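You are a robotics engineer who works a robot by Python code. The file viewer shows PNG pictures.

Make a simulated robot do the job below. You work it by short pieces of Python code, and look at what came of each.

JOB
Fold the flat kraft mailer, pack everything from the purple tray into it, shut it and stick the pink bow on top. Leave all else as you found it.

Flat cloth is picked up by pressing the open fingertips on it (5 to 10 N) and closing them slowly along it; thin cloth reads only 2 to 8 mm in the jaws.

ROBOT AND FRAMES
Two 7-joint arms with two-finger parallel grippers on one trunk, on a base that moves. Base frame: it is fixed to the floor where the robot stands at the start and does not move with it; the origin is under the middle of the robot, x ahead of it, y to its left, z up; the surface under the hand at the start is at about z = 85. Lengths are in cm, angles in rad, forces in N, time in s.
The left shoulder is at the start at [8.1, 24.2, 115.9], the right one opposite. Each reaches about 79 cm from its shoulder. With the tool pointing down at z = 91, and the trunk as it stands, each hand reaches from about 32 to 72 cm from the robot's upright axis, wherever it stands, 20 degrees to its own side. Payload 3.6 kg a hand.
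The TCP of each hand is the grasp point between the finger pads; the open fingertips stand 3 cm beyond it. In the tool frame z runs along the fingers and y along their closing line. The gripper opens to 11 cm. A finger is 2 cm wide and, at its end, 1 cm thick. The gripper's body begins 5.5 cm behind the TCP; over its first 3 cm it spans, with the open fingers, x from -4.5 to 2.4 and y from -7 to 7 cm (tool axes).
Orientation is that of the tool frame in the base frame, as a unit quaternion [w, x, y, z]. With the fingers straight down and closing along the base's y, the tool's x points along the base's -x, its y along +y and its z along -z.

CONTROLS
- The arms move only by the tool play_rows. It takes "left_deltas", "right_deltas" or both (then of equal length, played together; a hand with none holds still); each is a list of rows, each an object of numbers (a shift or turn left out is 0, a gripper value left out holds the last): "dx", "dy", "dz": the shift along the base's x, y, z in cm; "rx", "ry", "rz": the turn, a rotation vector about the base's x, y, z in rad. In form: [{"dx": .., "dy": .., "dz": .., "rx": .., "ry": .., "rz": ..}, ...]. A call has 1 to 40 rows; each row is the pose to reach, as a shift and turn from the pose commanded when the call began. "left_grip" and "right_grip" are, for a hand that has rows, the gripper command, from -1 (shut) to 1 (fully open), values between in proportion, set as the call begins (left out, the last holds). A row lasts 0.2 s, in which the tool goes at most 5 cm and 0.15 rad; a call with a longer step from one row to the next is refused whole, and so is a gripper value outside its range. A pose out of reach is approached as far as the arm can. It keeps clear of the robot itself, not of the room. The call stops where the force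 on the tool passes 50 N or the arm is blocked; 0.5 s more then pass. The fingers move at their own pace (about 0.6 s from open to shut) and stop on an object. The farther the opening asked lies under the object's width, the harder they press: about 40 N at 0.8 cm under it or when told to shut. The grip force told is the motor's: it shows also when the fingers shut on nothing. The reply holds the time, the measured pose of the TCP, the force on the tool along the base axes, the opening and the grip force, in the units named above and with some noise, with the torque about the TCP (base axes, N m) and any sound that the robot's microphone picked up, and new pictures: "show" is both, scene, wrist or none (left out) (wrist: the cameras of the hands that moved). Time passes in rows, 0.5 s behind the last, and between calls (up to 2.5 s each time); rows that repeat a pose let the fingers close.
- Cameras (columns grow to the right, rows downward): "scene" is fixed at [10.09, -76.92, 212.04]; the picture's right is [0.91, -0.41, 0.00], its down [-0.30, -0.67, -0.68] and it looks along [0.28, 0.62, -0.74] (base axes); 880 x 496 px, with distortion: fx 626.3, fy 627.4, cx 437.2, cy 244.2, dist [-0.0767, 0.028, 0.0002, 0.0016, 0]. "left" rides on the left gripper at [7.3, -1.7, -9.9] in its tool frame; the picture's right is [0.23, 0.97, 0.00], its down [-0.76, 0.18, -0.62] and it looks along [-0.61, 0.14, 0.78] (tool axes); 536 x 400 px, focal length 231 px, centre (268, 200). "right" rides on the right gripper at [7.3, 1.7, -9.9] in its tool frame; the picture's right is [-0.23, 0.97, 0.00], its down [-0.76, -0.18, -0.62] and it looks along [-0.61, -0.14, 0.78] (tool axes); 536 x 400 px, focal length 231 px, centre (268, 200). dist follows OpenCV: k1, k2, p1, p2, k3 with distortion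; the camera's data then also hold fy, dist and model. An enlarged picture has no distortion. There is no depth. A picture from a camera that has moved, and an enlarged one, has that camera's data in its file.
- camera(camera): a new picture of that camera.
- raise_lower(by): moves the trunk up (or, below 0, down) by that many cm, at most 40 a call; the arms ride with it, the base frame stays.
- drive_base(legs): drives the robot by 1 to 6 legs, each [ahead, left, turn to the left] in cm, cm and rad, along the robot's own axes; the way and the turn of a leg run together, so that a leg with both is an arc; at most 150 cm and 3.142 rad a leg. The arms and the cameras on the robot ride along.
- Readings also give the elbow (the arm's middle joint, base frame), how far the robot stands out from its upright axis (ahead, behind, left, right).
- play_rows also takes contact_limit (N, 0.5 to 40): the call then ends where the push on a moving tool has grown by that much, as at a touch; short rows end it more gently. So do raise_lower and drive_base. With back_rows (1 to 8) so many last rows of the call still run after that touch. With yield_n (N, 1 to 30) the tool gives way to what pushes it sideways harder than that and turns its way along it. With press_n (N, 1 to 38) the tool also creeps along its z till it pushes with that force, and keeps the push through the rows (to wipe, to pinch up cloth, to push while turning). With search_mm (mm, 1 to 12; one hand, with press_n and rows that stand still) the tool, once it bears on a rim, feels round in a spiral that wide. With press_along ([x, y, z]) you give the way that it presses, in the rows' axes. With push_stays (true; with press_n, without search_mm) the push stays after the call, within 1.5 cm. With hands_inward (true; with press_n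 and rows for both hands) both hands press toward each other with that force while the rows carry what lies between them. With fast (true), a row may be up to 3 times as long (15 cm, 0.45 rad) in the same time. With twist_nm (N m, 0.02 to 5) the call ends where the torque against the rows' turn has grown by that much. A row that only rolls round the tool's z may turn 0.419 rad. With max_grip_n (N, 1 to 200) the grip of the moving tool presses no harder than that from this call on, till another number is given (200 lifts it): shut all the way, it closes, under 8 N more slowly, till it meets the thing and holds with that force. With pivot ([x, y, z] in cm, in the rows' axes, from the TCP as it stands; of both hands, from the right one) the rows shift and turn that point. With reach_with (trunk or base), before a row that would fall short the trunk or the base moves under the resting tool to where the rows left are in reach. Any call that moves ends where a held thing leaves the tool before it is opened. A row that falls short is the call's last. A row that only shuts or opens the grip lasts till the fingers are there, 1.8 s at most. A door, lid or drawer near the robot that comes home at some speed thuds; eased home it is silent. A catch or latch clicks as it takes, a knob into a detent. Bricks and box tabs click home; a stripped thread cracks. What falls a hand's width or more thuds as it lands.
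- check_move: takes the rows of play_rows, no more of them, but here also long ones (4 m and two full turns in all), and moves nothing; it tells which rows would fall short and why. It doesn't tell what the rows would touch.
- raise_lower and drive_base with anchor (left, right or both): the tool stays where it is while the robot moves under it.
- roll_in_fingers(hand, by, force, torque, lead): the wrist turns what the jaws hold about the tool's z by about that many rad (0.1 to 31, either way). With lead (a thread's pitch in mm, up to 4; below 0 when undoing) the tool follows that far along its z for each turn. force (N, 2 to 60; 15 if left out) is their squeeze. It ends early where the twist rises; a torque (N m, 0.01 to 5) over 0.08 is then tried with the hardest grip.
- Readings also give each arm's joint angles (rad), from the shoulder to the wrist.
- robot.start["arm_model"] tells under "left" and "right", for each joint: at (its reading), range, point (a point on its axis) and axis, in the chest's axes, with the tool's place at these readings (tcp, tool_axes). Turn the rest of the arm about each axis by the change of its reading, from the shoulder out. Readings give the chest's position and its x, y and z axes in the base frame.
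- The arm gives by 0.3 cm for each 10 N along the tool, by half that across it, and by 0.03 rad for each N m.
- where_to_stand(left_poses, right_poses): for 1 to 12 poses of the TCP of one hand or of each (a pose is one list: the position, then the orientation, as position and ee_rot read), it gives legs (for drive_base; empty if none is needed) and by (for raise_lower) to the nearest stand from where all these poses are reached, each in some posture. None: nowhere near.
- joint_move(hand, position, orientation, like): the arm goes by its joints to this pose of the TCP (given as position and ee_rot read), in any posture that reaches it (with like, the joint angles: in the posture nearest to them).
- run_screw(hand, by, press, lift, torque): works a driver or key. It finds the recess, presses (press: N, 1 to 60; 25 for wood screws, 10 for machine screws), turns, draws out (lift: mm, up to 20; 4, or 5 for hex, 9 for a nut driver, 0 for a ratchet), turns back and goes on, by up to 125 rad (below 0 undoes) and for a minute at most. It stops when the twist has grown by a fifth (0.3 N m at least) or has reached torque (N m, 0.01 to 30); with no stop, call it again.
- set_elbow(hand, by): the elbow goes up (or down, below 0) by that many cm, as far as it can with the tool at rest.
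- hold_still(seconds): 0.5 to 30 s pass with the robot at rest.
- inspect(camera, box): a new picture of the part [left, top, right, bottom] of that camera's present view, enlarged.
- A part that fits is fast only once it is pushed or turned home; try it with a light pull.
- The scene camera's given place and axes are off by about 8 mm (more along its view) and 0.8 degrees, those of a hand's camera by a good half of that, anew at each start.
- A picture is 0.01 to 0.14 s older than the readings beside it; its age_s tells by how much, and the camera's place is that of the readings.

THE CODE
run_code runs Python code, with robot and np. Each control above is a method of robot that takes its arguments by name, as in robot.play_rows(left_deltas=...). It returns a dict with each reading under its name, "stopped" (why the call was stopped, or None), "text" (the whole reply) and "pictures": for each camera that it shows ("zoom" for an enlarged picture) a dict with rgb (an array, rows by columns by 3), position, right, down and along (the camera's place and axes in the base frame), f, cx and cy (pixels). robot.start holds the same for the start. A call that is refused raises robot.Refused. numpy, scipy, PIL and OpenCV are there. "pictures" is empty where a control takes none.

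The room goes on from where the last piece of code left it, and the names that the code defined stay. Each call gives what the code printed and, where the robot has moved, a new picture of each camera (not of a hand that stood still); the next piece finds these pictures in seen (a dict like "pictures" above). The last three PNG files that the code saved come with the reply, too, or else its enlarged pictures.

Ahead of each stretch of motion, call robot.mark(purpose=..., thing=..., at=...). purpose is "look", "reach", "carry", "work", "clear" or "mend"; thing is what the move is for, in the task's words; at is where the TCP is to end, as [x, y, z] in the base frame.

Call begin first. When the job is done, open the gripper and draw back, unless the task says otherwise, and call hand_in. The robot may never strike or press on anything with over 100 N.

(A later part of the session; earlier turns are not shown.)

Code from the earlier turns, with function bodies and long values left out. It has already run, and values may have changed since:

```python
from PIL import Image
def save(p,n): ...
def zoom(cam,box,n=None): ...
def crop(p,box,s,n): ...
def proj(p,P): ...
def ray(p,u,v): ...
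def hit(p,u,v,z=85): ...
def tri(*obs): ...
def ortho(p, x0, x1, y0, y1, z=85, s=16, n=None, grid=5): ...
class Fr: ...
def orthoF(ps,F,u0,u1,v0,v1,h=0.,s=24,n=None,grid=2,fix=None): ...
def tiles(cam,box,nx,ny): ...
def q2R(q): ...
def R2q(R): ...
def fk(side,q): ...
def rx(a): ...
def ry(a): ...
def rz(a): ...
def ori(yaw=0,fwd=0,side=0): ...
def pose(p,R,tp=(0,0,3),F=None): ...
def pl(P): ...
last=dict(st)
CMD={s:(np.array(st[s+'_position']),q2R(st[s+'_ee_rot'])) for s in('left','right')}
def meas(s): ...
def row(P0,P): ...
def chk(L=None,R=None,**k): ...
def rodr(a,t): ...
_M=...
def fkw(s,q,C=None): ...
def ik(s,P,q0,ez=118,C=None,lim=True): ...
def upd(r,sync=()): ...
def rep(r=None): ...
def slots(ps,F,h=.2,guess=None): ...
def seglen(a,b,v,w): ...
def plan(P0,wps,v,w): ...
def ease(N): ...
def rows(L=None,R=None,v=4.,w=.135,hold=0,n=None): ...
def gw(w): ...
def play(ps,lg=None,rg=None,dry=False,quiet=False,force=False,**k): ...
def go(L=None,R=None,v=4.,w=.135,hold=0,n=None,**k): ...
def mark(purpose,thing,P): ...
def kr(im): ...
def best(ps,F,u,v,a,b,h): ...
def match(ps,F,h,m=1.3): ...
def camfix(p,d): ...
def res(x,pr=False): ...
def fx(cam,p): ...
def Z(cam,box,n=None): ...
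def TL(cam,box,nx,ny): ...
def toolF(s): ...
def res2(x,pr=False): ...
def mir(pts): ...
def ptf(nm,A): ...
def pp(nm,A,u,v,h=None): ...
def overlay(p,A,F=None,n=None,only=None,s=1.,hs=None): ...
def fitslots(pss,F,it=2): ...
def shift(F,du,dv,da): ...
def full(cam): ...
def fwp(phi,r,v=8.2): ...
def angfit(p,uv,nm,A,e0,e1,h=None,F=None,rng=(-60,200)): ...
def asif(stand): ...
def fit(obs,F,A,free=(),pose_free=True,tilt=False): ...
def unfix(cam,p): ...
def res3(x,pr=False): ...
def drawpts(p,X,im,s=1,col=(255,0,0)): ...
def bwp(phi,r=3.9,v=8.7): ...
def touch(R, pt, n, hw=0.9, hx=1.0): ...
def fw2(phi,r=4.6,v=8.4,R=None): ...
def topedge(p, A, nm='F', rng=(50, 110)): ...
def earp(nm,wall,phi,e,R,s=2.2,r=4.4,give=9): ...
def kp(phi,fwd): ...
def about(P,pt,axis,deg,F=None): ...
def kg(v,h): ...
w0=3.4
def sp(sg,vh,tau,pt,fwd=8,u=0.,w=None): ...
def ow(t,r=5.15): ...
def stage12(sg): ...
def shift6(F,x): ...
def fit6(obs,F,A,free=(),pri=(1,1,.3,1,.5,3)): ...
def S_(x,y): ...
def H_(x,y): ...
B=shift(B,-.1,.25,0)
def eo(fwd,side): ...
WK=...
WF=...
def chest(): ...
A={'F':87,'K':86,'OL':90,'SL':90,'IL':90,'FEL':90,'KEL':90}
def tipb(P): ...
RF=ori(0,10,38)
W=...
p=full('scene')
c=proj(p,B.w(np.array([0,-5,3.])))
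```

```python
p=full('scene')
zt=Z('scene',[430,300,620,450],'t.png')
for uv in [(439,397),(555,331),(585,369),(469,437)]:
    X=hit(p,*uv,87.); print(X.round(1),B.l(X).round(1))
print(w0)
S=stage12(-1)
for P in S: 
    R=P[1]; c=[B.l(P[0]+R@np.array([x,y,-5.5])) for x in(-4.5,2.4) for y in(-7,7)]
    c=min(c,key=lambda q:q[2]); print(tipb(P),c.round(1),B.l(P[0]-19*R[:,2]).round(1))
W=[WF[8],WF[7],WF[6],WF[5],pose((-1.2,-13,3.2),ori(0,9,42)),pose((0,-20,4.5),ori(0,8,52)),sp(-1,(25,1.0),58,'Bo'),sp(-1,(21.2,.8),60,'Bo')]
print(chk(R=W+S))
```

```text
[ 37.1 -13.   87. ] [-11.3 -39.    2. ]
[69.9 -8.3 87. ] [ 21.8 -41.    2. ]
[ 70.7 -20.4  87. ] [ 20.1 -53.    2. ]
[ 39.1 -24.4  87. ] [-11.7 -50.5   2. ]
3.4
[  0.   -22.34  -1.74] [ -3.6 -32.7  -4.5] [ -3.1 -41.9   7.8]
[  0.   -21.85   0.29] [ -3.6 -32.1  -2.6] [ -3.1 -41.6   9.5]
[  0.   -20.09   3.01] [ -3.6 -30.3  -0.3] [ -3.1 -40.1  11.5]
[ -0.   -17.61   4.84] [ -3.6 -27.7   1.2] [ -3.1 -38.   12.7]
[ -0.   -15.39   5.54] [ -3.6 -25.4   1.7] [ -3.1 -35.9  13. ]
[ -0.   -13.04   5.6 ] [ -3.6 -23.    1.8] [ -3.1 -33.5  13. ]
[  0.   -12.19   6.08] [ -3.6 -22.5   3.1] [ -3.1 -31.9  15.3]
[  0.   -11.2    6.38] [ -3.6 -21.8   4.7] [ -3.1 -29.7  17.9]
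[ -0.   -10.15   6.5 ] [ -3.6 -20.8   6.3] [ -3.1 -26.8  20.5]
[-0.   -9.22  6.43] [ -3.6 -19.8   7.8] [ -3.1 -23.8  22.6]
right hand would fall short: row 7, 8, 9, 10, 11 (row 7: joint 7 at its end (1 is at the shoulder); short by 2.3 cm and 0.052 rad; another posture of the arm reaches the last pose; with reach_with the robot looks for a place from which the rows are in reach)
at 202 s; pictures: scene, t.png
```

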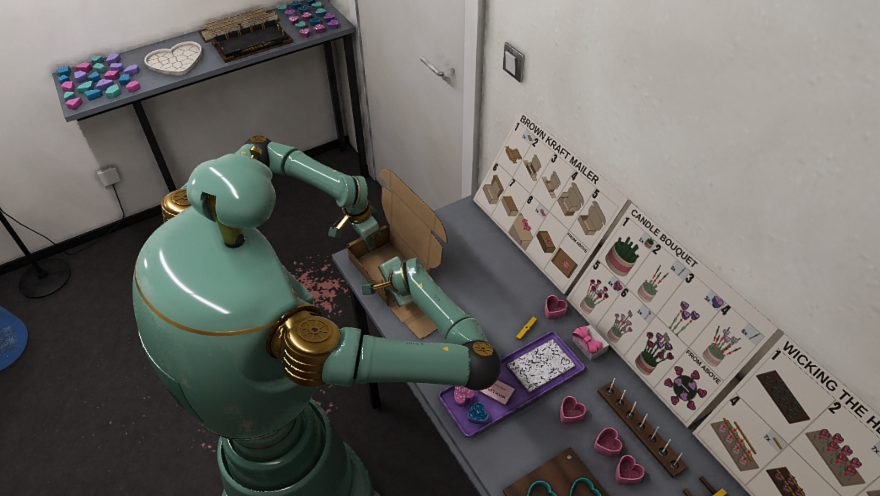

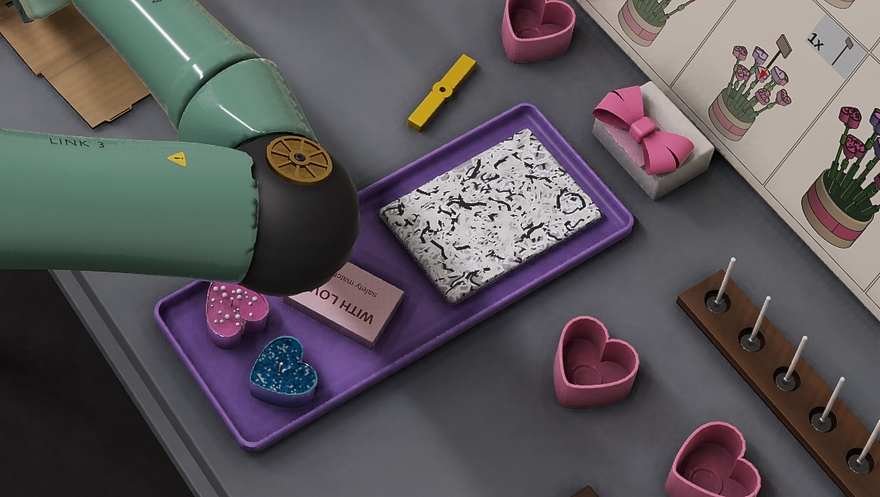

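```python
C=chest()
print(_M['right'][5])
q0=np.array(last['right_joint angles'])
def path_r(fwd):
    sg=-1
    return [sp(sg,(24.5,4.9),55,'Bo',fwd),sp(sg,(21,4.9),55,'Bo',fwd),sp(sg,(19.07,6.0),61,'Bo',fwd),sp(sg,(16.68,7.4),67,'Bo',fwd),sp(sg,(14.5,7.98),70,'Bo',fwd)]+[sp(sg,ow(a),t,'A',fwd) for a,t in((50,70),(60,65),(70,58),(80,50),(88.5,42))]+[sp(sg,(10.45,5.25),t,'A',fwd) for t in(27,9)]+[sp(sg,(9.7,2.2),0,'c',fwd)]
for fwd in(8,15,22):
  for ez in(108,116):
    q=q0.copy(); print('fwd',fwd,'ez',ez)
    for P in path_r(fwd)[::2]:
        q,e,el=ik('right',P,q,ez,C,lim=False); print('  ',q.round(2),round(e,2),el.round(0))
for fwd in(8,15,22,28):
    W=[WF[8],WF[7],WF[6],WF[5],pose((-1.2,-13,3.2),ori(0,fwd,42)),pose((0,-20,4.5),ori(0,fwd,50))]
    print(fwd,chk(R=W+path_r(fwd)))
```

```text
[[-1.15192  2.96706]
 [-0.40143  2.56563]
 [-2.56563  2.56563]
 [ 0.03491  2.51327]
 [-2.86234  2.86234]
 [-2.86234  2.86234]
 [-3.00197  3.00197]]
fwd 8 ez 108
   [ 0.41  1.34 -0.62  2.02 -1.25  0.83 -3.09] 0.0 [ 27. -37. 108.]
   [ 0.82  1.3  -1.11  2.05 -1.1   0.62 -3.04] 0.0 [ 30. -35. 108.]
   [ 1.09  1.22 -1.43  2.06 -0.7   0.44 -3.28] 0.0 [ 33. -33. 108.]
   [ 1.2   1.14 -1.49  2.11 -1.21  0.38 -2.69] 0.0 [ 35. -31. 108.]
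   [ 1.28  1.02 -1.41  2.18 -1.96  0.75 -2.06] 0.0 [ 38. -28. 108.]
   [ 1.39  0.76 -1.36  2.15 -2.32  1.42 -2.02] 0.0 [ 42. -20. 108.]
   [ 1.46  0.47 -1.48  1.97 -2.62  2.   -2.2 ] 0.0 [ 44. -11. 108.]
fwd 8 ez 116
   [ 2.01  1.36 -2.43  2.02 -0.63  0.56 -3.44] 0.0 [ 31. -35. 116.]
   [ 1.92  1.23 -2.38  2.05 -0.23  0.41 -3.68] 0.0 [ 34. -33. 116.]
   [ 1.88  1.1  -2.4   2.05  0.44  0.43 -4.28] 0.0 [ 37. -30. 116.]
   [ 1.85  1.04 -2.28  2.11  0.33  0.2  -4.01] 0.0 [ 39. -28. 116.]
   [ 1.81  0.98 -2.04  2.18  1.52 -0.39 -4.8 ] 0.0 [ 40. -26. 116.]
   [ 1.77  0.76 -1.8   2.15  1.61 -1.07 -4.36] 0.0 [ 43. -20. 116.]
   [ 1.77  0.44 -1.83  1.97  1.83 -1.61 -4.11] 0.0 [ 45. -10. 116.]
fwd 15 ez 108
   [ 0.14  1.35 -0.4   2.11 -1.33  0.66 -2.95] 0.0 [ 26. -37. 108.]
   [ 0.68  1.33 -1.01  2.14 -1.23  0.43 -2.85] 0.0 [ 29. -36. 108.]
   [ 1.03  1.25 -1.42  2.14 -0.69  0.23 -3.21] 0.0 [ 32. -34. 108.]
   [ 1.17  1.17 -1.51  2.2  -1.77  0.23 -2.09] 0.0 [ 34. -31. 108.]
   [ 1.28  1.04 -1.45  2.27 -2.29  0.72 -1.75] 0.0 [ 37. -28. 108.]
   [ 1.39  0.77 -1.4   2.24 -2.51  1.43 -1.88] 0.0 [ 42. -21. 108.]
   [ 1.46  0.47 -1.53  2.05 -2.76  2.02 -2.12] 0.0 [ 44. -11. 108.]
fwd 15 ez 116
   [ 2.11  1.41 -2.56  2.11 -0.57  0.36 -3.42] 0.0 [ 30. -36. 116.]
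   [ 1.95  1.26 -2.45  2.14  0.15  0.22 -3.99] 0.0 [ 34. -33. 116.]
   [ 1.89  1.12 -2.45  2.14  0.99  0.36 -4.82] 0.0 [ 37. -30. 116.]
   [ 1.86  1.05 -2.33  2.2   1.69  0.17 -5.37] 0.0 [ 38. -28. 116.]
   [ 1.82  0.98 -2.07  2.27  0.9  -0.42 -4.19] 0.0 [ 40. -26. 116.]
   [ 1.78  0.76 -1.83  2.24  1.39 -1.11 -4.15] 0.0 [ 43. -20. 116.]
   [ 1.77  0.43 -1.86  2.05  1.7  -1.64 -3.97] 0.0 [ 45. -10. 116.]
fwd 22 ez 108
   [-0.08  1.35 -0.23  2.19 -1.48  0.48 -2.75] 0.0 [ 24. -38. 108.]
   [ 0.57  1.35 -0.95  2.23 -1.59  0.26 -2.45] 0.0 [ 28. -36. 108.]
   [ 1.01  1.27 -1.46  2.22 -3.11  0.01 -0.72] 0.0 [ 32. -34. 108.]
   [ 1.18  1.17 -1.58  2.28 -2.86  0.25 -1.04] 0.0 [ 34. -32. 108.]
   [ 1.29  1.04 -1.52  2.35 -2.67  0.76 -1.44] 0.0 [ 37. -28. 108.]
   [ 1.4   0.76 -1.47  2.32 -2.72  1.47 -1.75] 0.0 [ 42. -20. 108.]
   [ 1.47  0.46 -1.58  2.13 -2.91  2.05 -2.06] 0.0 [ 44. -11. 108.]
fwd 22 ez 116
   [ 2.08  1.46 -2.57  2.19 -0.6   0.16 -3.35] 0.0 [ 29. -37. 115.]
   [ 1.97  1.27 -2.52  2.22  1.41  0.17 -5.26] 0.0 [ 33. -34. 116.]
   [ 1.9   1.11 -2.5   2.22  1.55  0.44 -5.44] 0.0 [ 37. -30. 116.]
   [ 1.87  1.03 -2.38  2.28  2.19  0.38 -5.99] 0.0 [ 39. -28. 116.]
   [ 1.92  0.92 -2.24  2.35  3.23  0.55 -7.  ] 0.0 [ 41. -25. 118.]
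   [ 2.31  0.43 -2.46  2.32  3.62  0.7  -7.  ] 0.02 [ 41. -12. 130.]
   [ 2.45 -0.17 -2.57  2.2   4.06  0.7  -7.  ] 2.52 [ 35.   5. 134.]
8 right hand would fall short: row 7 (row 7: joint 7 at its end (1 is at the shoulder); short by 1.7 cm and 0.017 rad; another posture of the arm reaches the last pose; with reach_with the robot looks for a place from which the rows are in reach)
15 every row is in reach
22 every row is in reach
28 right hand would fall short: row 5, 16, 17, 18, 19 (row 5: joint 5 at its end (1 is at the shoulder); short by 0.4 cm and 0.052 rad; another posture of the arm reaches the last pose; with reach_with the robot looks for a place from which the rows are in reach)
at 202 s; pictures: scene
```

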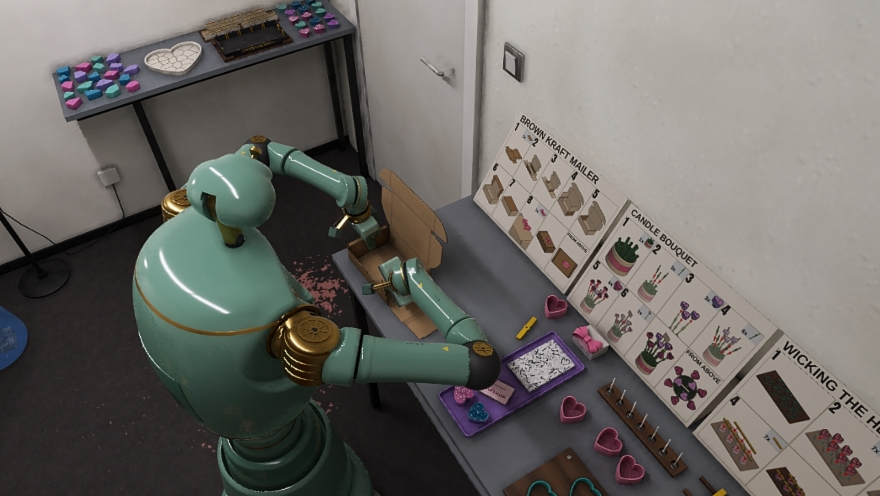

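```python
FW=15
WAIT=sp(-1,(24.4,4.9),55,'Bo',FW)
W=[WF[8],WF[7],WF[6],WF[5],pose((-1.2,-13,3.2),ori(0,10,42)),pose((0,-20,4.0),ori(0,FW,50)),WAIT]
mark('reach','right side flap of the mailer',WAIT)
r=go(R=W,v=2.4)
p=full('scene'); c=proj(p,B.w(np.array([0,-5,3.])))
z=Z('scene',[int(c[0]-110),int(c[1]-80),int(c[0]+110),int(c[1]+60)],'z.png')
```

```text
left tip [0.18 9.68 1.71] F [ 0.3  1.4 14.2] T [ 0.01 -0.02 -0.01] w 1.17 gf 40.0 q [ 1.51  0.61 -1.54  1.95  1.79 -1.81  1.79] el [ 18.  59. 110.]
right tip [ -0.09 -25.73   2.72] F [-0.2  0.4 -0.2] T [ 0.    0.01 -0.02] w 0.01 gf 27.9 q [ 0.02  1.23 -0.2   2.12 -1.52  0.8  -2.9 ] el [ 24. -37. 105.]
  | right joints allow a turn about the tool's z of: [5.934, 0.0]
  | stops so far: 1, the hardest at 73 N
at 206 s; pictures: scene, right, z.png
```

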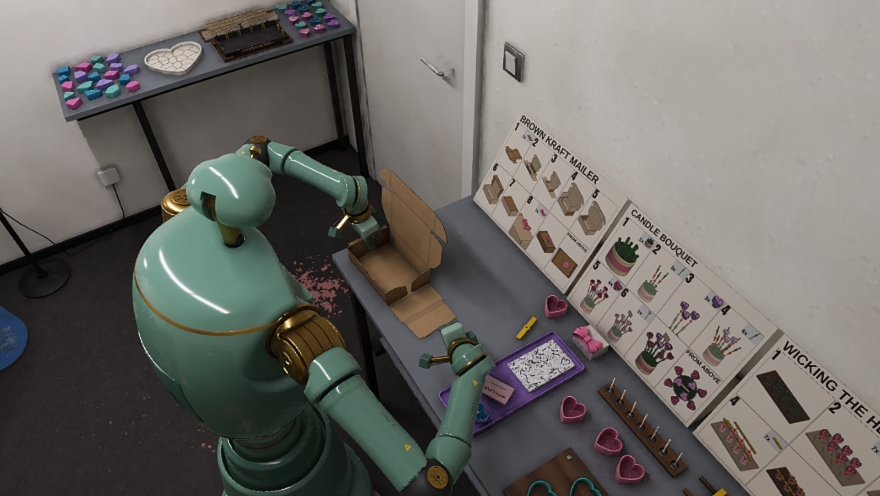

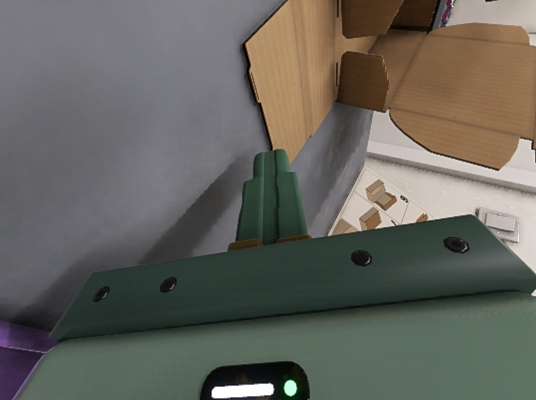

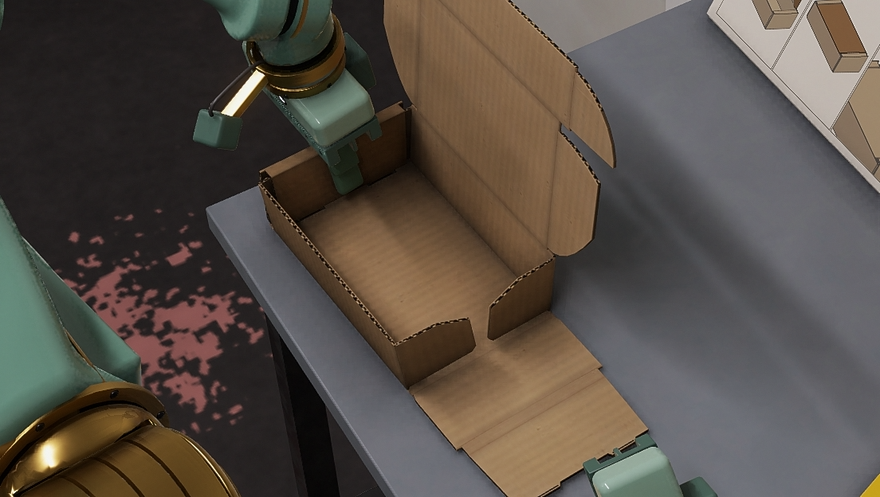

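```python
A2=dict(A); A2.update(F=85,K=83,FER=76,KER=88)
zs=Z('scene',[int(c[0]-50),int(c[1]-35),int(c[0]+65),int(c[1]+65)])
zr=Z('right',[230,0,430,170])
overlay(zs,A2,n='a.png',only=['F','K','FER','KER','base','OR','IR'],hs=((0,(0,255,255)),))
overlay(zr,A2,n='b.png',only=['F','K','FER','KER','base','OR','IR'],hs=((0,(0,255,255)),))
Image.fromarray(zs['rgb']).save('c.png')
```

```text
at 206 s; pictures: a.png, b.png, c.png
```

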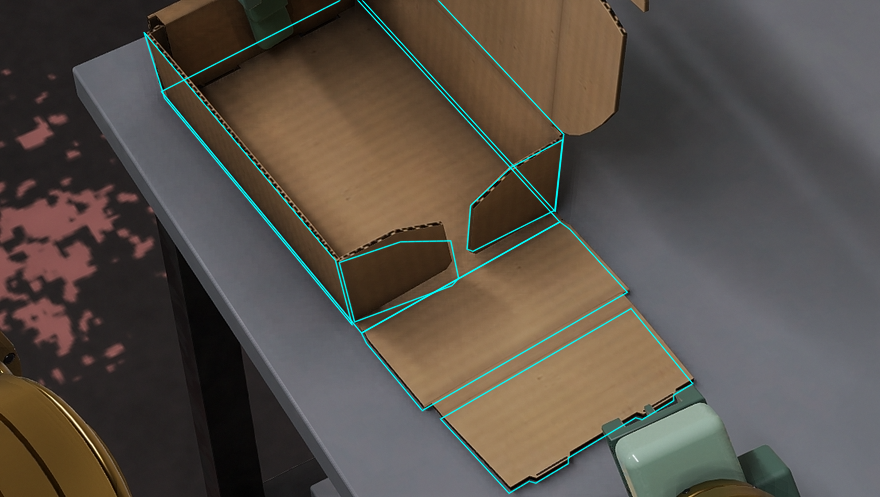

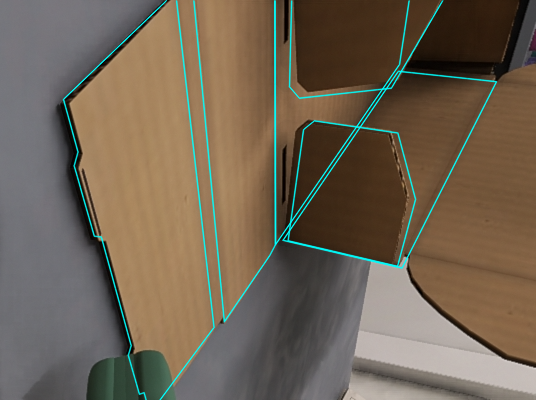

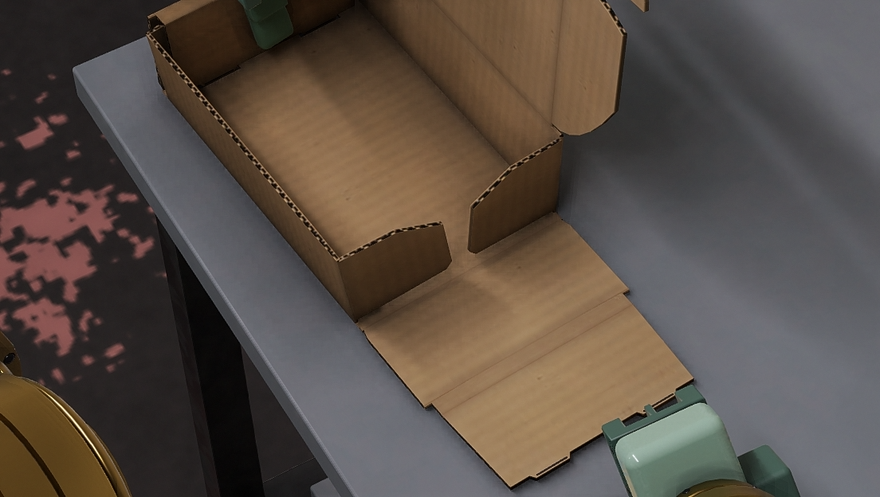

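```python
L0=CMD['left']; print(tipb(L0),tipb(meas('left')))
L1=(L0[0]+np.array([0,0,.55]),L0[1])
L2=about(L1,(0,10.35,0),(1,0,0),-11)
print(tipb(L2))
mark('work','mailer (tip it up to get under the right flap)',L2)
ps=rows(L=[L1,L2],v=1.5,w=.05)
ps['right']=[CMD['right']]*len(ps['left'])
r=play(ps,rg=w0)
p=full('scene')
z=Z('scene',[int(c[0]-110),int(c[1]-80),int(c[0]+110),int(c[1]+60)],'z.png')
```

```text
[0.   9.7  1.25] [0.18 9.68 1.71]
[ 0.   10.06  1.89]
left tip [ 0.11 10.24  1.79] F [-0.6  0.5  0.1] T [ 0.09 -0.03  0.02] w 1.18 gf 39.8 q [ 1.41  0.73 -1.42  1.98  1.76 -1.63  1.59] el [ 14.  62. 108.]
right tip [ -0.1  -25.72   2.71] F [-0.7 -0.6  0. ] T [0.03 0.   0.03] w 3.42 gf 0.0 q [ 0.01  1.24 -0.2   2.12 -1.52  0.79 -2.89] el [ 24. -37. 105.]
  | left joints allow a turn about the tool's z of: [4.712, -1.396]
  | right joints allow a turn about the tool's z of: [5.934, 0.0]
  | stops so far: 1, the hardest at 73 N
at 208 s; pictures: scene, right, left, z.png
```

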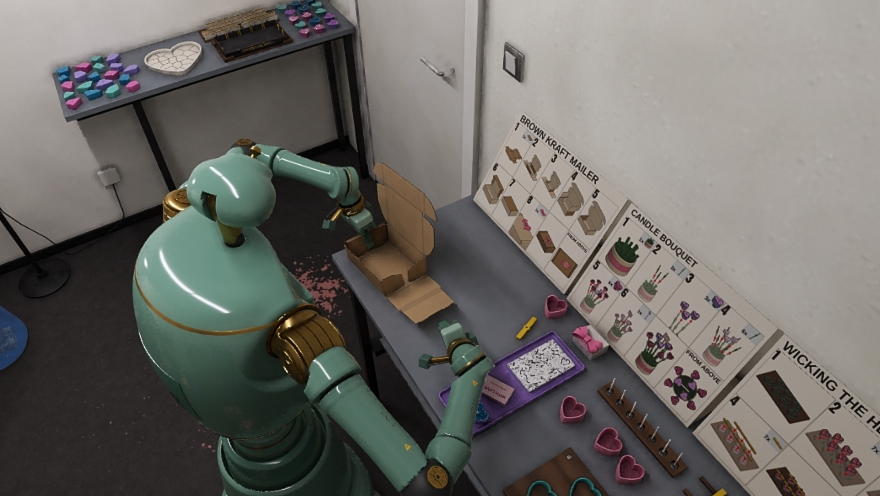

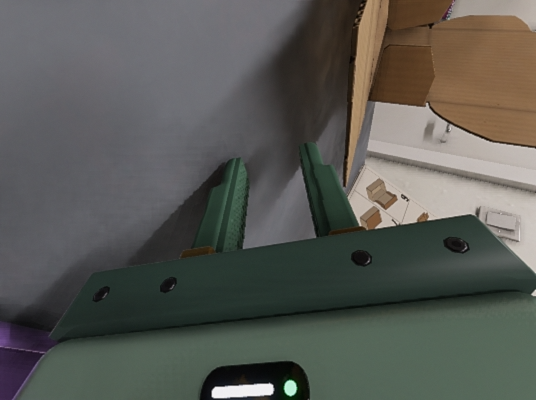

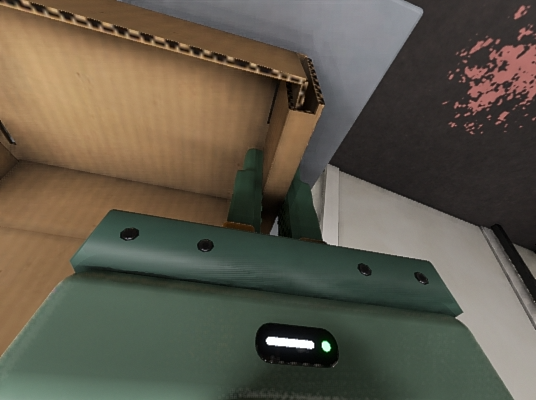

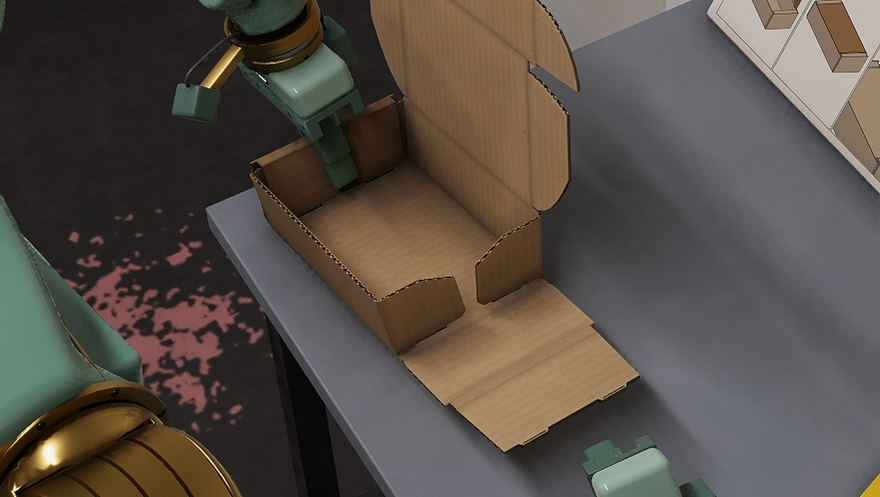

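```python
def hitu(p,uv,u,F=None):
    F=F or B; o=F.l(p['position']); d=ray(p,*uv)@F.R; t=(u-o[0])/d[0]; return o+t*d
def hitv(p,uv,v,F=None):
    F=F or B; o=F.l(p['position']); d=ray(p,*uv)@F.R; t=(v-o[1])/d[1]; return o+t*d
pr=full('right')
print(B.l(tri([z,pr],[(639,375),(345,186)]) ) if False else '')
print(hitu(z,(503,450),-5.6).round(2),hitu(z,(639,375),5.6).round(2),hitu(pr,(345,186),5.6).round(2))
```

```text
[ -5.6  -21.44   5.72] [  5.6  -21.65   5.58] [  5.6  -21.59   5.91]
at 208 s; pictures: none, as the robot has not moved
```

```python
def lowc(P):
    R=P[1]; c=[B.l(P[0]+R@np.array([x,y,z_])) for x in(-4.5,2.4) for y in(-7,7) for z_ in(-5.5,-8.5)]
    return min(c,key=lambda q:q[2]).round(1)
U1=sp(-1,(21.3,4.9),55,'Bo',FW); U2=sp(-1,(19.4,5.2),57,'Bo',FW); U3=sp(-1,(18.5,6.0),60,'Bo',FW)
S=[sp(-1,(16.68,7.3),65,'Bo',FW),sp(-1,(14.5,7.98),67,'Bo',FW)]+[sp(-1,ow(a),t,'A',f) for a,t,f in((50,68,15),(60,64,14),(70,58,13),(80,50,11),(88.5,42,10))]
print([lowc(P) for P in [CMD['right'],U1,U2,U3]+S])
print(chk(R=[U1,U2,U3]+S))
mark('work','right side flap of the mailer',U3)
a=rows(R=[U1,U2,U3],v=1.0,w=.06)['right']
bL=rows(L=[L1],v=1.2,w=.04)['left']
b2=[(L1[0]+(L0[0]-L1[0])*k,L0[1]) for k in(.5,1)]
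print(len(a),len(bL))
k0=len(a)-4
lp=[CMD['left']]*k0+bL+b2
rp=a+[a[-1]]*(len(lp)-len(a))
r=play({'left':lp,'right':rp})
p=full('scene')
z=Z('scene',[int(c[0]-110),int(c[1]-80),int(c[0]+110),int(c[1]+60)],'z.png')
```

```text
[array([ -4.5, -36.1,   1.4]), array([ -4.5, -33. ,   1.4]), array([ -4.5, -31. ,   1.3]), array([ -4.5, -29.9,   1.5]), array([ -4.5, -27.6,   1.8]), array([ -4.5, -25.2,   2.1]), array([ -4.5, -22.6,   1.9]), array([ -4.4, -22.1,   3.1]), array([ -4.3, -21.5,   4.5]), array([ -4. , -20.7,   6.2]), array([ -3.8, -19.7,   7.7])]
every row is in reach
8 6
left tip [0.02 9.78 1.79] F [-0.1  0.5 14. ] T [-0.09 -0.1   0.  ] w 1.18 gf 40.1 q [ 1.48  0.61 -1.51  1.95  1.78 -1.82  1.78] el [ 17.  59. 109.]
right tip [ -0.05 -19.7    3.65] F [-0.3  0.2 -1.4] T [-0.02 -0.03  0.02] w 3.4 gf 0.0 q [ 0.2   1.08 -0.37  2.15 -1.7   0.79 -2.7 ] el [ 25. -34. 101.]
  | left joints allow a turn about the tool's z of: [4.887, -1.222]
  | right joints allow a turn about the tool's z of: [6.283, -0.175]
  | stops so far: 1, the hardest at 73 N
at 211 s; pictures: scene, right, left, z.png
```

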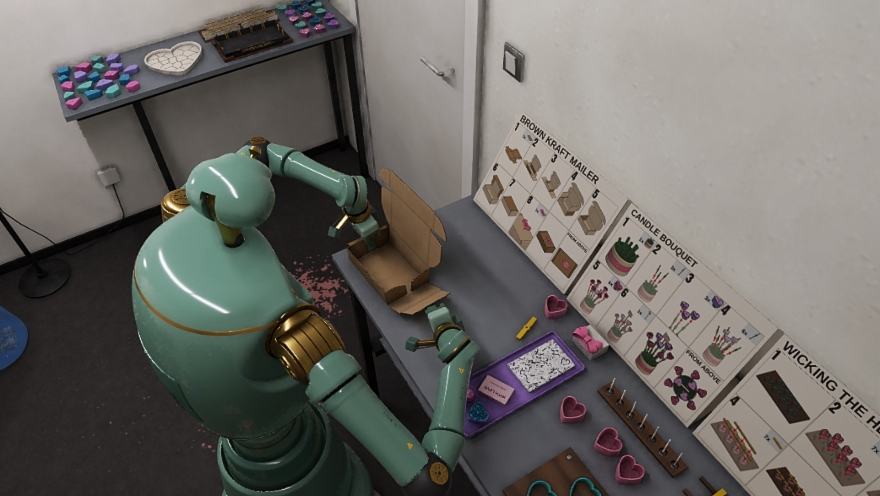

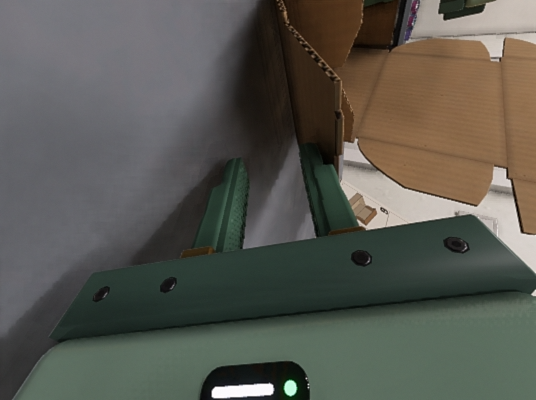

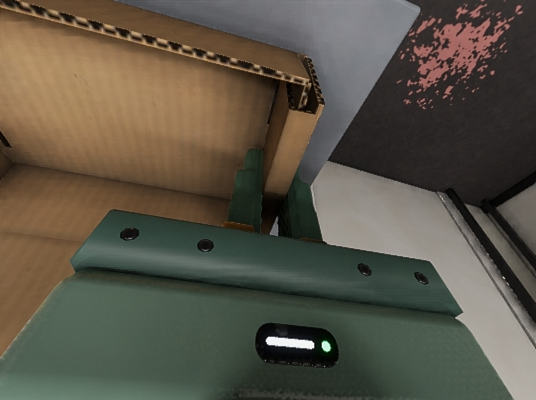

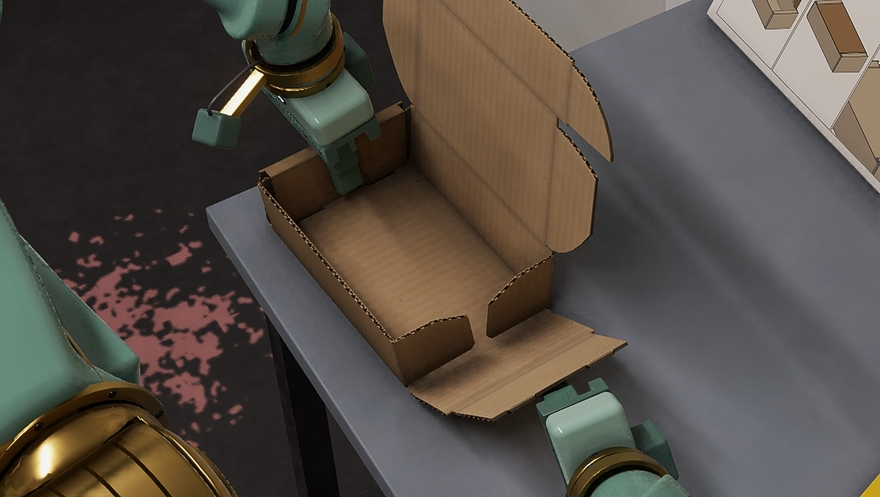

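```python
mark('work','right side wall of the mailer',S[-1])
r=go(R=S,v=1.1,w=.1,contact_limit=10)
p=full('scene')
z=Z('scene',[int(c[0]-110),int(c[1]-80),int(c[0]+110),int(c[1]+60)],'z.png')
pl_=full('left'); Image.fromarray(pl_['rgb']).save('l.png')
```

```text
left tip [0.03 9.81 1.78] F [ 0.   2.6 13.1] T [-0.02 -0.05 -0.03] w 1.18 gf 40.2 q [ 1.48  0.61 -1.51  1.95  1.78 -1.83  1.78] el [ 18.  59. 109.]
right tip [ 0.   -9.26  6.53] F [-1.7 -5.8  1.1] T [-0.02  0.02  0.05] w 3.35 gf 0.0 q [ 0.86  0.78 -0.85  2.22 -2.39  1.39 -2.21] el [ 36. -24.  99.]
  | right joints allow a turn about the tool's z of: [5.76, -2.443]
  | stops so far: 1, the hardest at 73 N
at 217 s; pictures: scene, right, z.png, l.png
```

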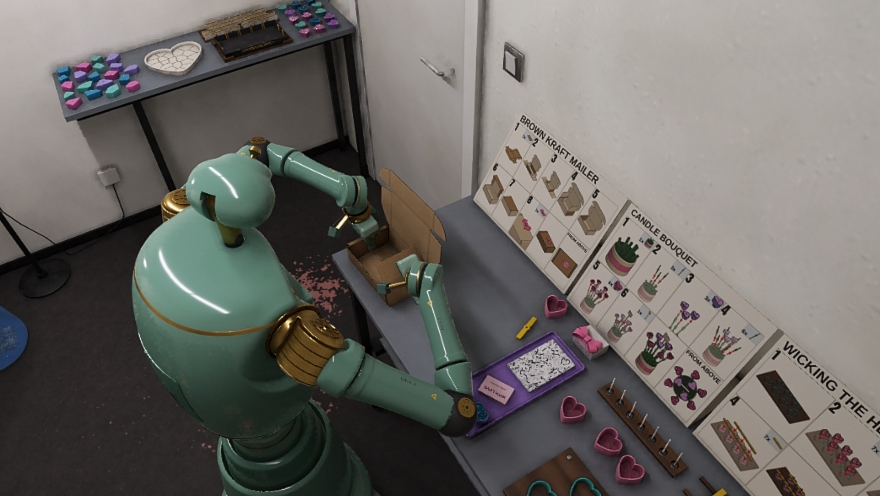

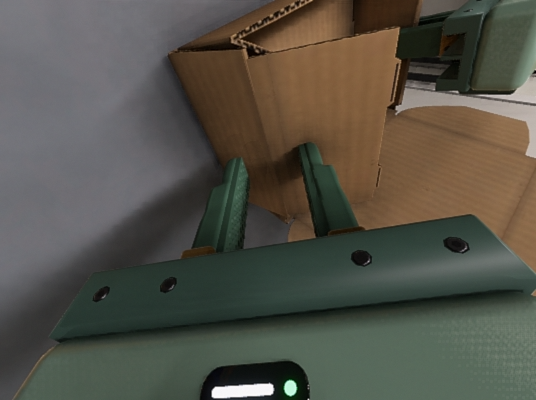

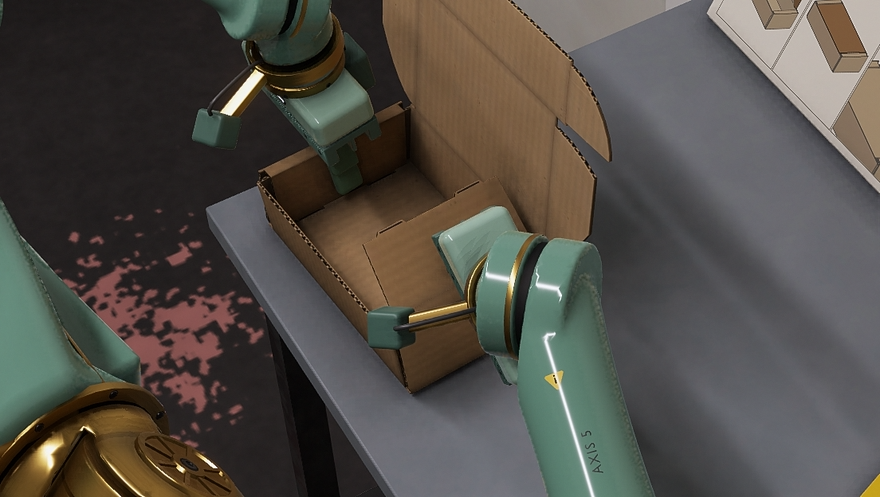

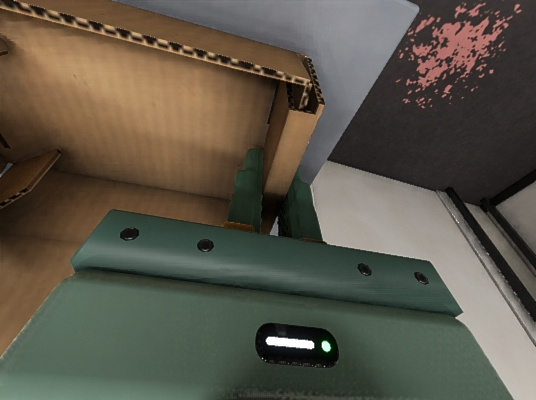

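```python
zr=Z('right',[150,0,430,210])
A2=dict(A); A2.update(F=85,K=83,FER=90,KER=90,OR=88,SR=30,IR=30)
overlay(zr,A2,n='a.png',only=['F','FER','base','OR','SR','IR'],hs=((0,(0,255,255)),))
Image.fromarray(zr['rgb']).save('b.png')
zs=Z('scene',[int(c[0]-60),int(c[1]-45),int(c[0]+55),int(c[1]+45)])
overlay(zs,A2,n='c.png',only=['F','K','base','OR','SR','IR','OL'],hs=((0,(0,255,255)),))
```

```text
at 217 s; pictures: a.png, b.png, c.png
```

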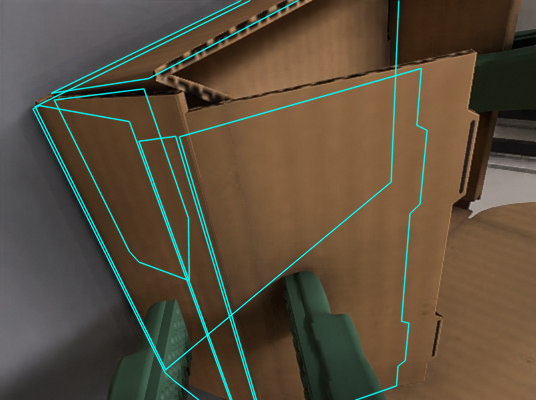

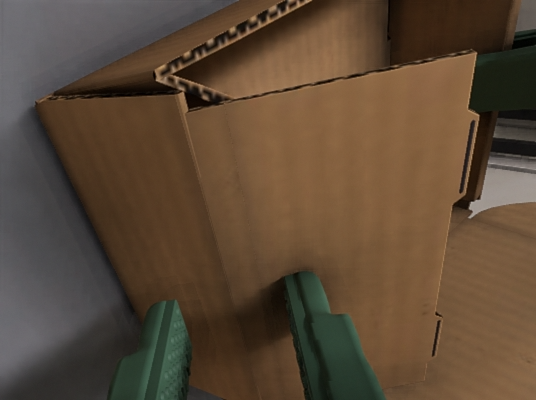

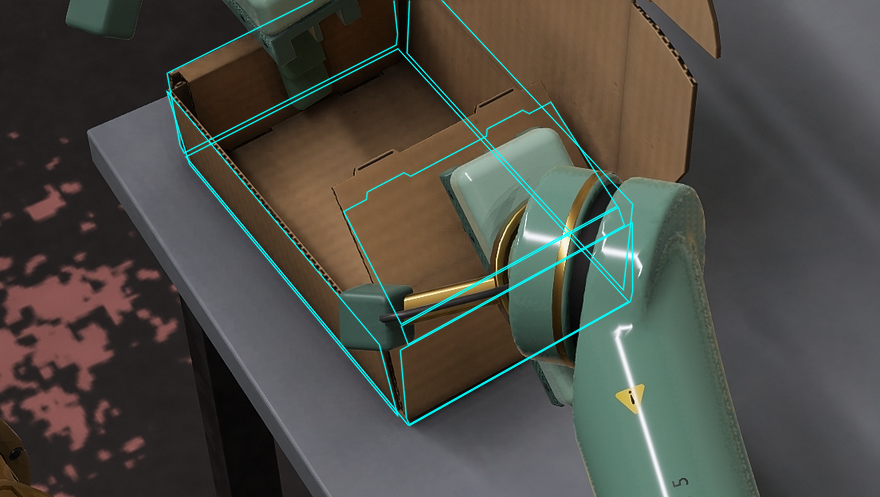

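```python
for uv,u in(((38,102),-6.19),((52,97),-6.33),((182,92),-6.33),((188,111),-5.9),((222,102),-5.9),((472,52),-5.6)):
    print(uv,hitu(zr,uv,u).round(2))
print(hitv(zr,(160,72),-9.71).round(2))
P=meas('right')
for y in(-2.6,-1.7,1.7,2.6): print(y,B.l(P[0]+P[1]@np.array([0,y,3])).round(2), proj(zr,P[0]+P[1]@np.array([1,y,3])).round(0))
print(B.l(zr['position']))
```

```text
(38, 102) [-6.19 -9.89 -0.41]
(52, 97) [-6.33 -9.78  0.57]
(182, 92) [-6.33 -8.91  6.  ]
(188, 111) [-5.9  -8.88  5.99]
(222, 102) [-5.9  -8.26  6.6 ]
(472, 52) [-5.6  -4.26 10.66]
[-7.02 -9.71  6.52]
-2.6 [ -0.   -11.2    4.79] [158. 300.]
-1.7 [  0.   -10.53   5.39] [184. 294.]
1.7 [ 0.01 -8.    7.66] [288. 272.]
2.6 [ 0.01 -7.33  8.26] [316. 265.]
[ -9.26718057 -16.11467913  16.01047617]
at 217 s; pictures: none, as the robot has not moved
```

```python
S3=[sp(-1,(10.45,5.25),t,'A',f) for t,f in((36,9.5),(27,9),(18,8))]
mark('work','right side wall of the mailer',S3[-1])
r=go(R=S3,v=1.0,w=.08,contact_limit=10)
p=full('scene')
zr=Z('right',[150,0,430,210],'b.png')
zs=Z('scene',[int(c[0]-60),int(c[1]-45),int(c[0]+55),int(c[1]+45)],'c.png')
```

```text
left tip [0.04 9.83 1.79] F [ 0.6  1.7 14.5] T [ 0.05 -0.09 -0.07] w 1.17 gf 39.9 q [ 1.49  0.61 -1.52  1.95  1.78 -1.83  1.78] el [ 18.  59. 109.]
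right tip [ 0.18 -8.8   6.01] F [ 0.6 -2.9  3.6] T [0.01 0.02 0.02] w 3.34 gf 0.0 q [ 1.25  0.6  -1.16  2.11 -2.59  1.87 -2.22] el [ 42. -16. 104.]
  | right joints allow a turn about the tool's z of: [5.411, -1.396]
  | stops so far: 1, the hardest at 73 N
at 219 s; pictures: scene, right, b.png, c.png
```

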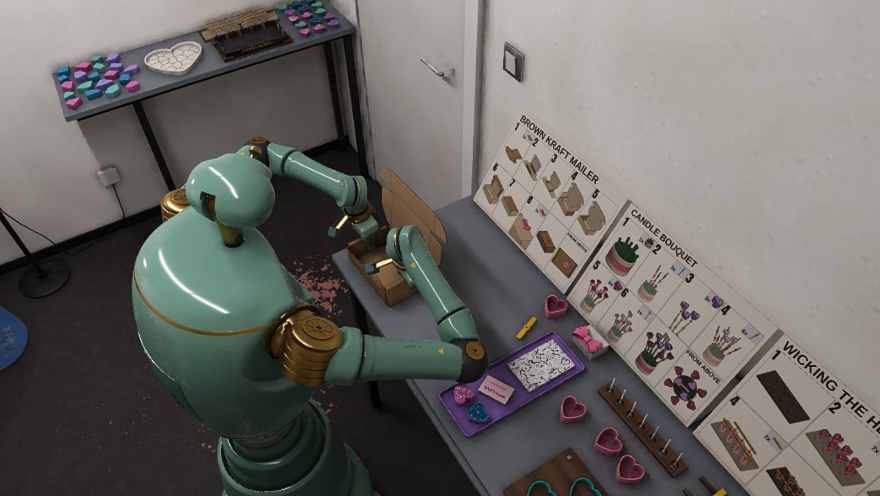

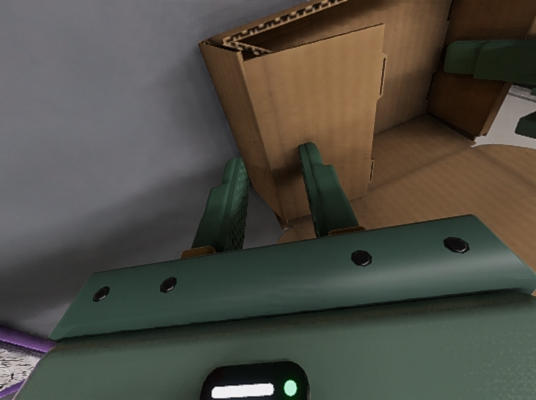

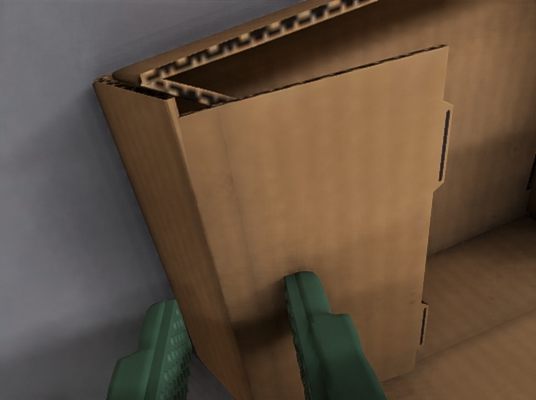

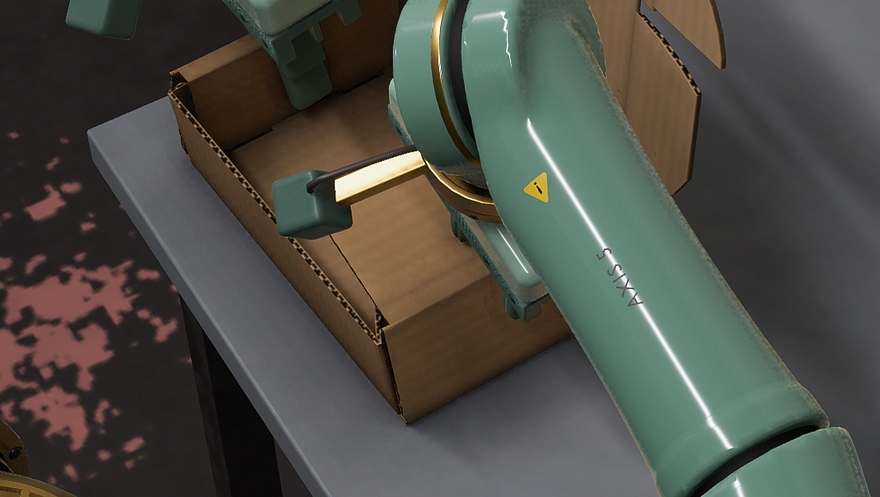

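```python
def fitwall(zr,o,A0,free=('OR','SR','IR','F','FER')):
    return fit(o,B,A0,free)
obs=[(zr,(95,83),'OR',(-6.19,-10.2,0)),(zr,(174,97),'OR',(-6.33,-16.08,0)),(zr,(446,44),'IR',(-5.6,-22.72,0)),(zr,(450,103),'IR',(-4.2,-23,0)),(zr,(424,303),'IR',(2.25,-23,0)),(zr,(222,104),'IR',(-5.87,-17.05,0)),(zr,(141,74),'F',(-11.85,-9.6,0)),(zr,(232,98),'FER',(-11.75,-9.6,.3),(-11.6,-12.8,.3)),
 (zs,(405,423),'OR',(-6.19,-10.2,0)),(zs,(384,328),'OR',(-6.33,-16.08,0)),(zs,(169,72),'OL',(-6.33,16.08,0)),(zs,(330,234),'IR',(-5.6,-22.72,0))]
A2=dict(A); A2.update(F=84,K=83,FER=110,KER=100,OR=95,SR=40,IR=40)
F2,A2=fitwall(zr,obs,A2)
overlay(zr,A2,F2,n='a.png',only=['F','FER','base','OR','SR','IR'],hs=((0,(0,255,255)),))
```

```text
res [ 0.06 -0.02  0.01 -0.04 -0.16  0.01 -0.2   0.06 -0.09 -0.08 -0.02  0.22
  0.1  -0.03  0.    0.14  0.12 -0.09  0.18 -0.01  0.01 -0.43 -0.48] shift [ 0.01 -0.05 -0.51] pose [40.42 27.43 85.  ] 11.07 {'OR': 101.9, 'SR': 26.1, 'IR': 52.1, 'F': 84.3, 'FER': 149.1}
at 219 s; pictures: a.png
```

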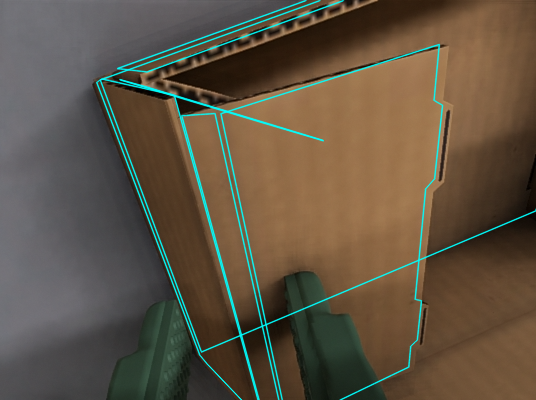

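```python
for uv in((141,74),(160,82),(200,94),(228,101),(300,20)):
    print(uv,B.l(hit(zr,*uv,85+5.85)).round(2))
z1=Z('right',[200,10,310,92],'a.png')
z2=Z('left',[0,0,200,260],'b.png')
z3=Z('scene',[385,275,415,305],'c.png')
```

```text
(141, 74) [-6.99 -9.7   5.85]
(160, 82) [-6.73 -9.34  5.85]
(200, 94) [-6.22 -8.5   5.85]
(228, 101) [-5.87 -7.87  5.85]
(300, 20) [-6.89 -5.79  5.85]
at 221 s; pictures: a.png, b.png, c.png
```

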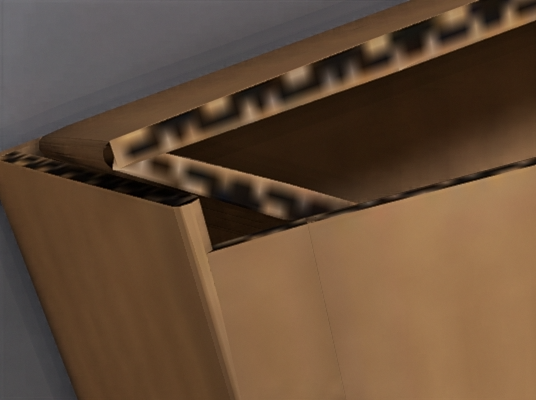

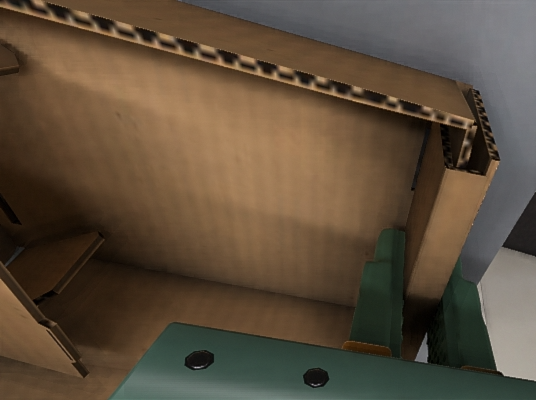

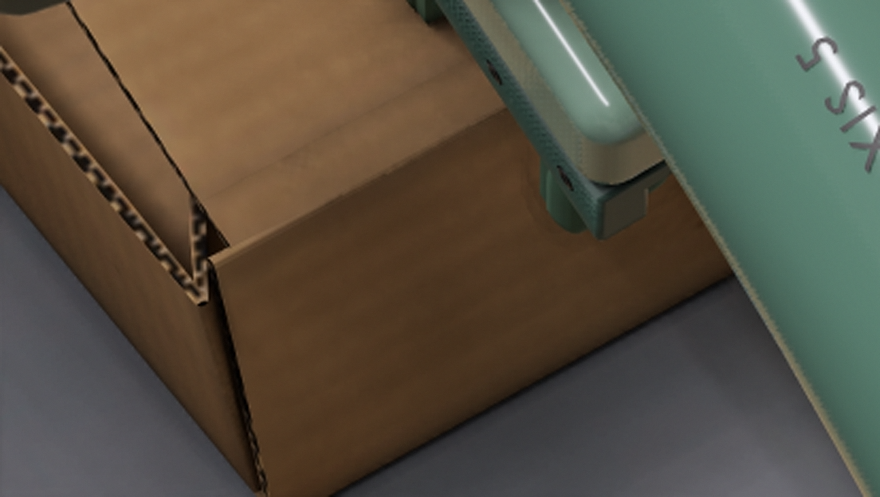

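```python
D1=sp(-1,(11.9,5.3),16,'A',8)
mark('work','right side wall of the mailer',D1)
r=go(R=[D1],v=.45,w=.05,contact_limit=10)
zr=Z('right',[150,0,430,210],'b.png')
z2=Z('left',[0,0,200,260],'a.png')
zs=Z('scene',[int(c[0]-60),int(c[1]-45),int(c[0]+55),int(c[1]+45)],'c.png')
```

```text
left tip [0.22 9.74 1.75] F [ 2.   1.  14.7] T [ 0.03  0.75 -0.14] w 1.18 gf 39.9 q [ 1.49  0.61 -1.51  1.95  1.78 -1.83  1.78] el [ 18.  59. 109.]
right tip [  0.   -10.05   5.96] F [-0.2  0.6  5.6] T [ 0.16  0.01 -0.03] w 3.44 gf 0.7 q [ 1.26  0.64 -1.17  2.13 -2.58  1.88 -2.23] el [ 42. -17. 105.]
  | right joints allow a turn about the tool's z of: [5.411, -1.222]
  | stops so far: 1, the hardest at 73 N
at 222 s; pictures: scene, right, b.png, a.png, c.png
```

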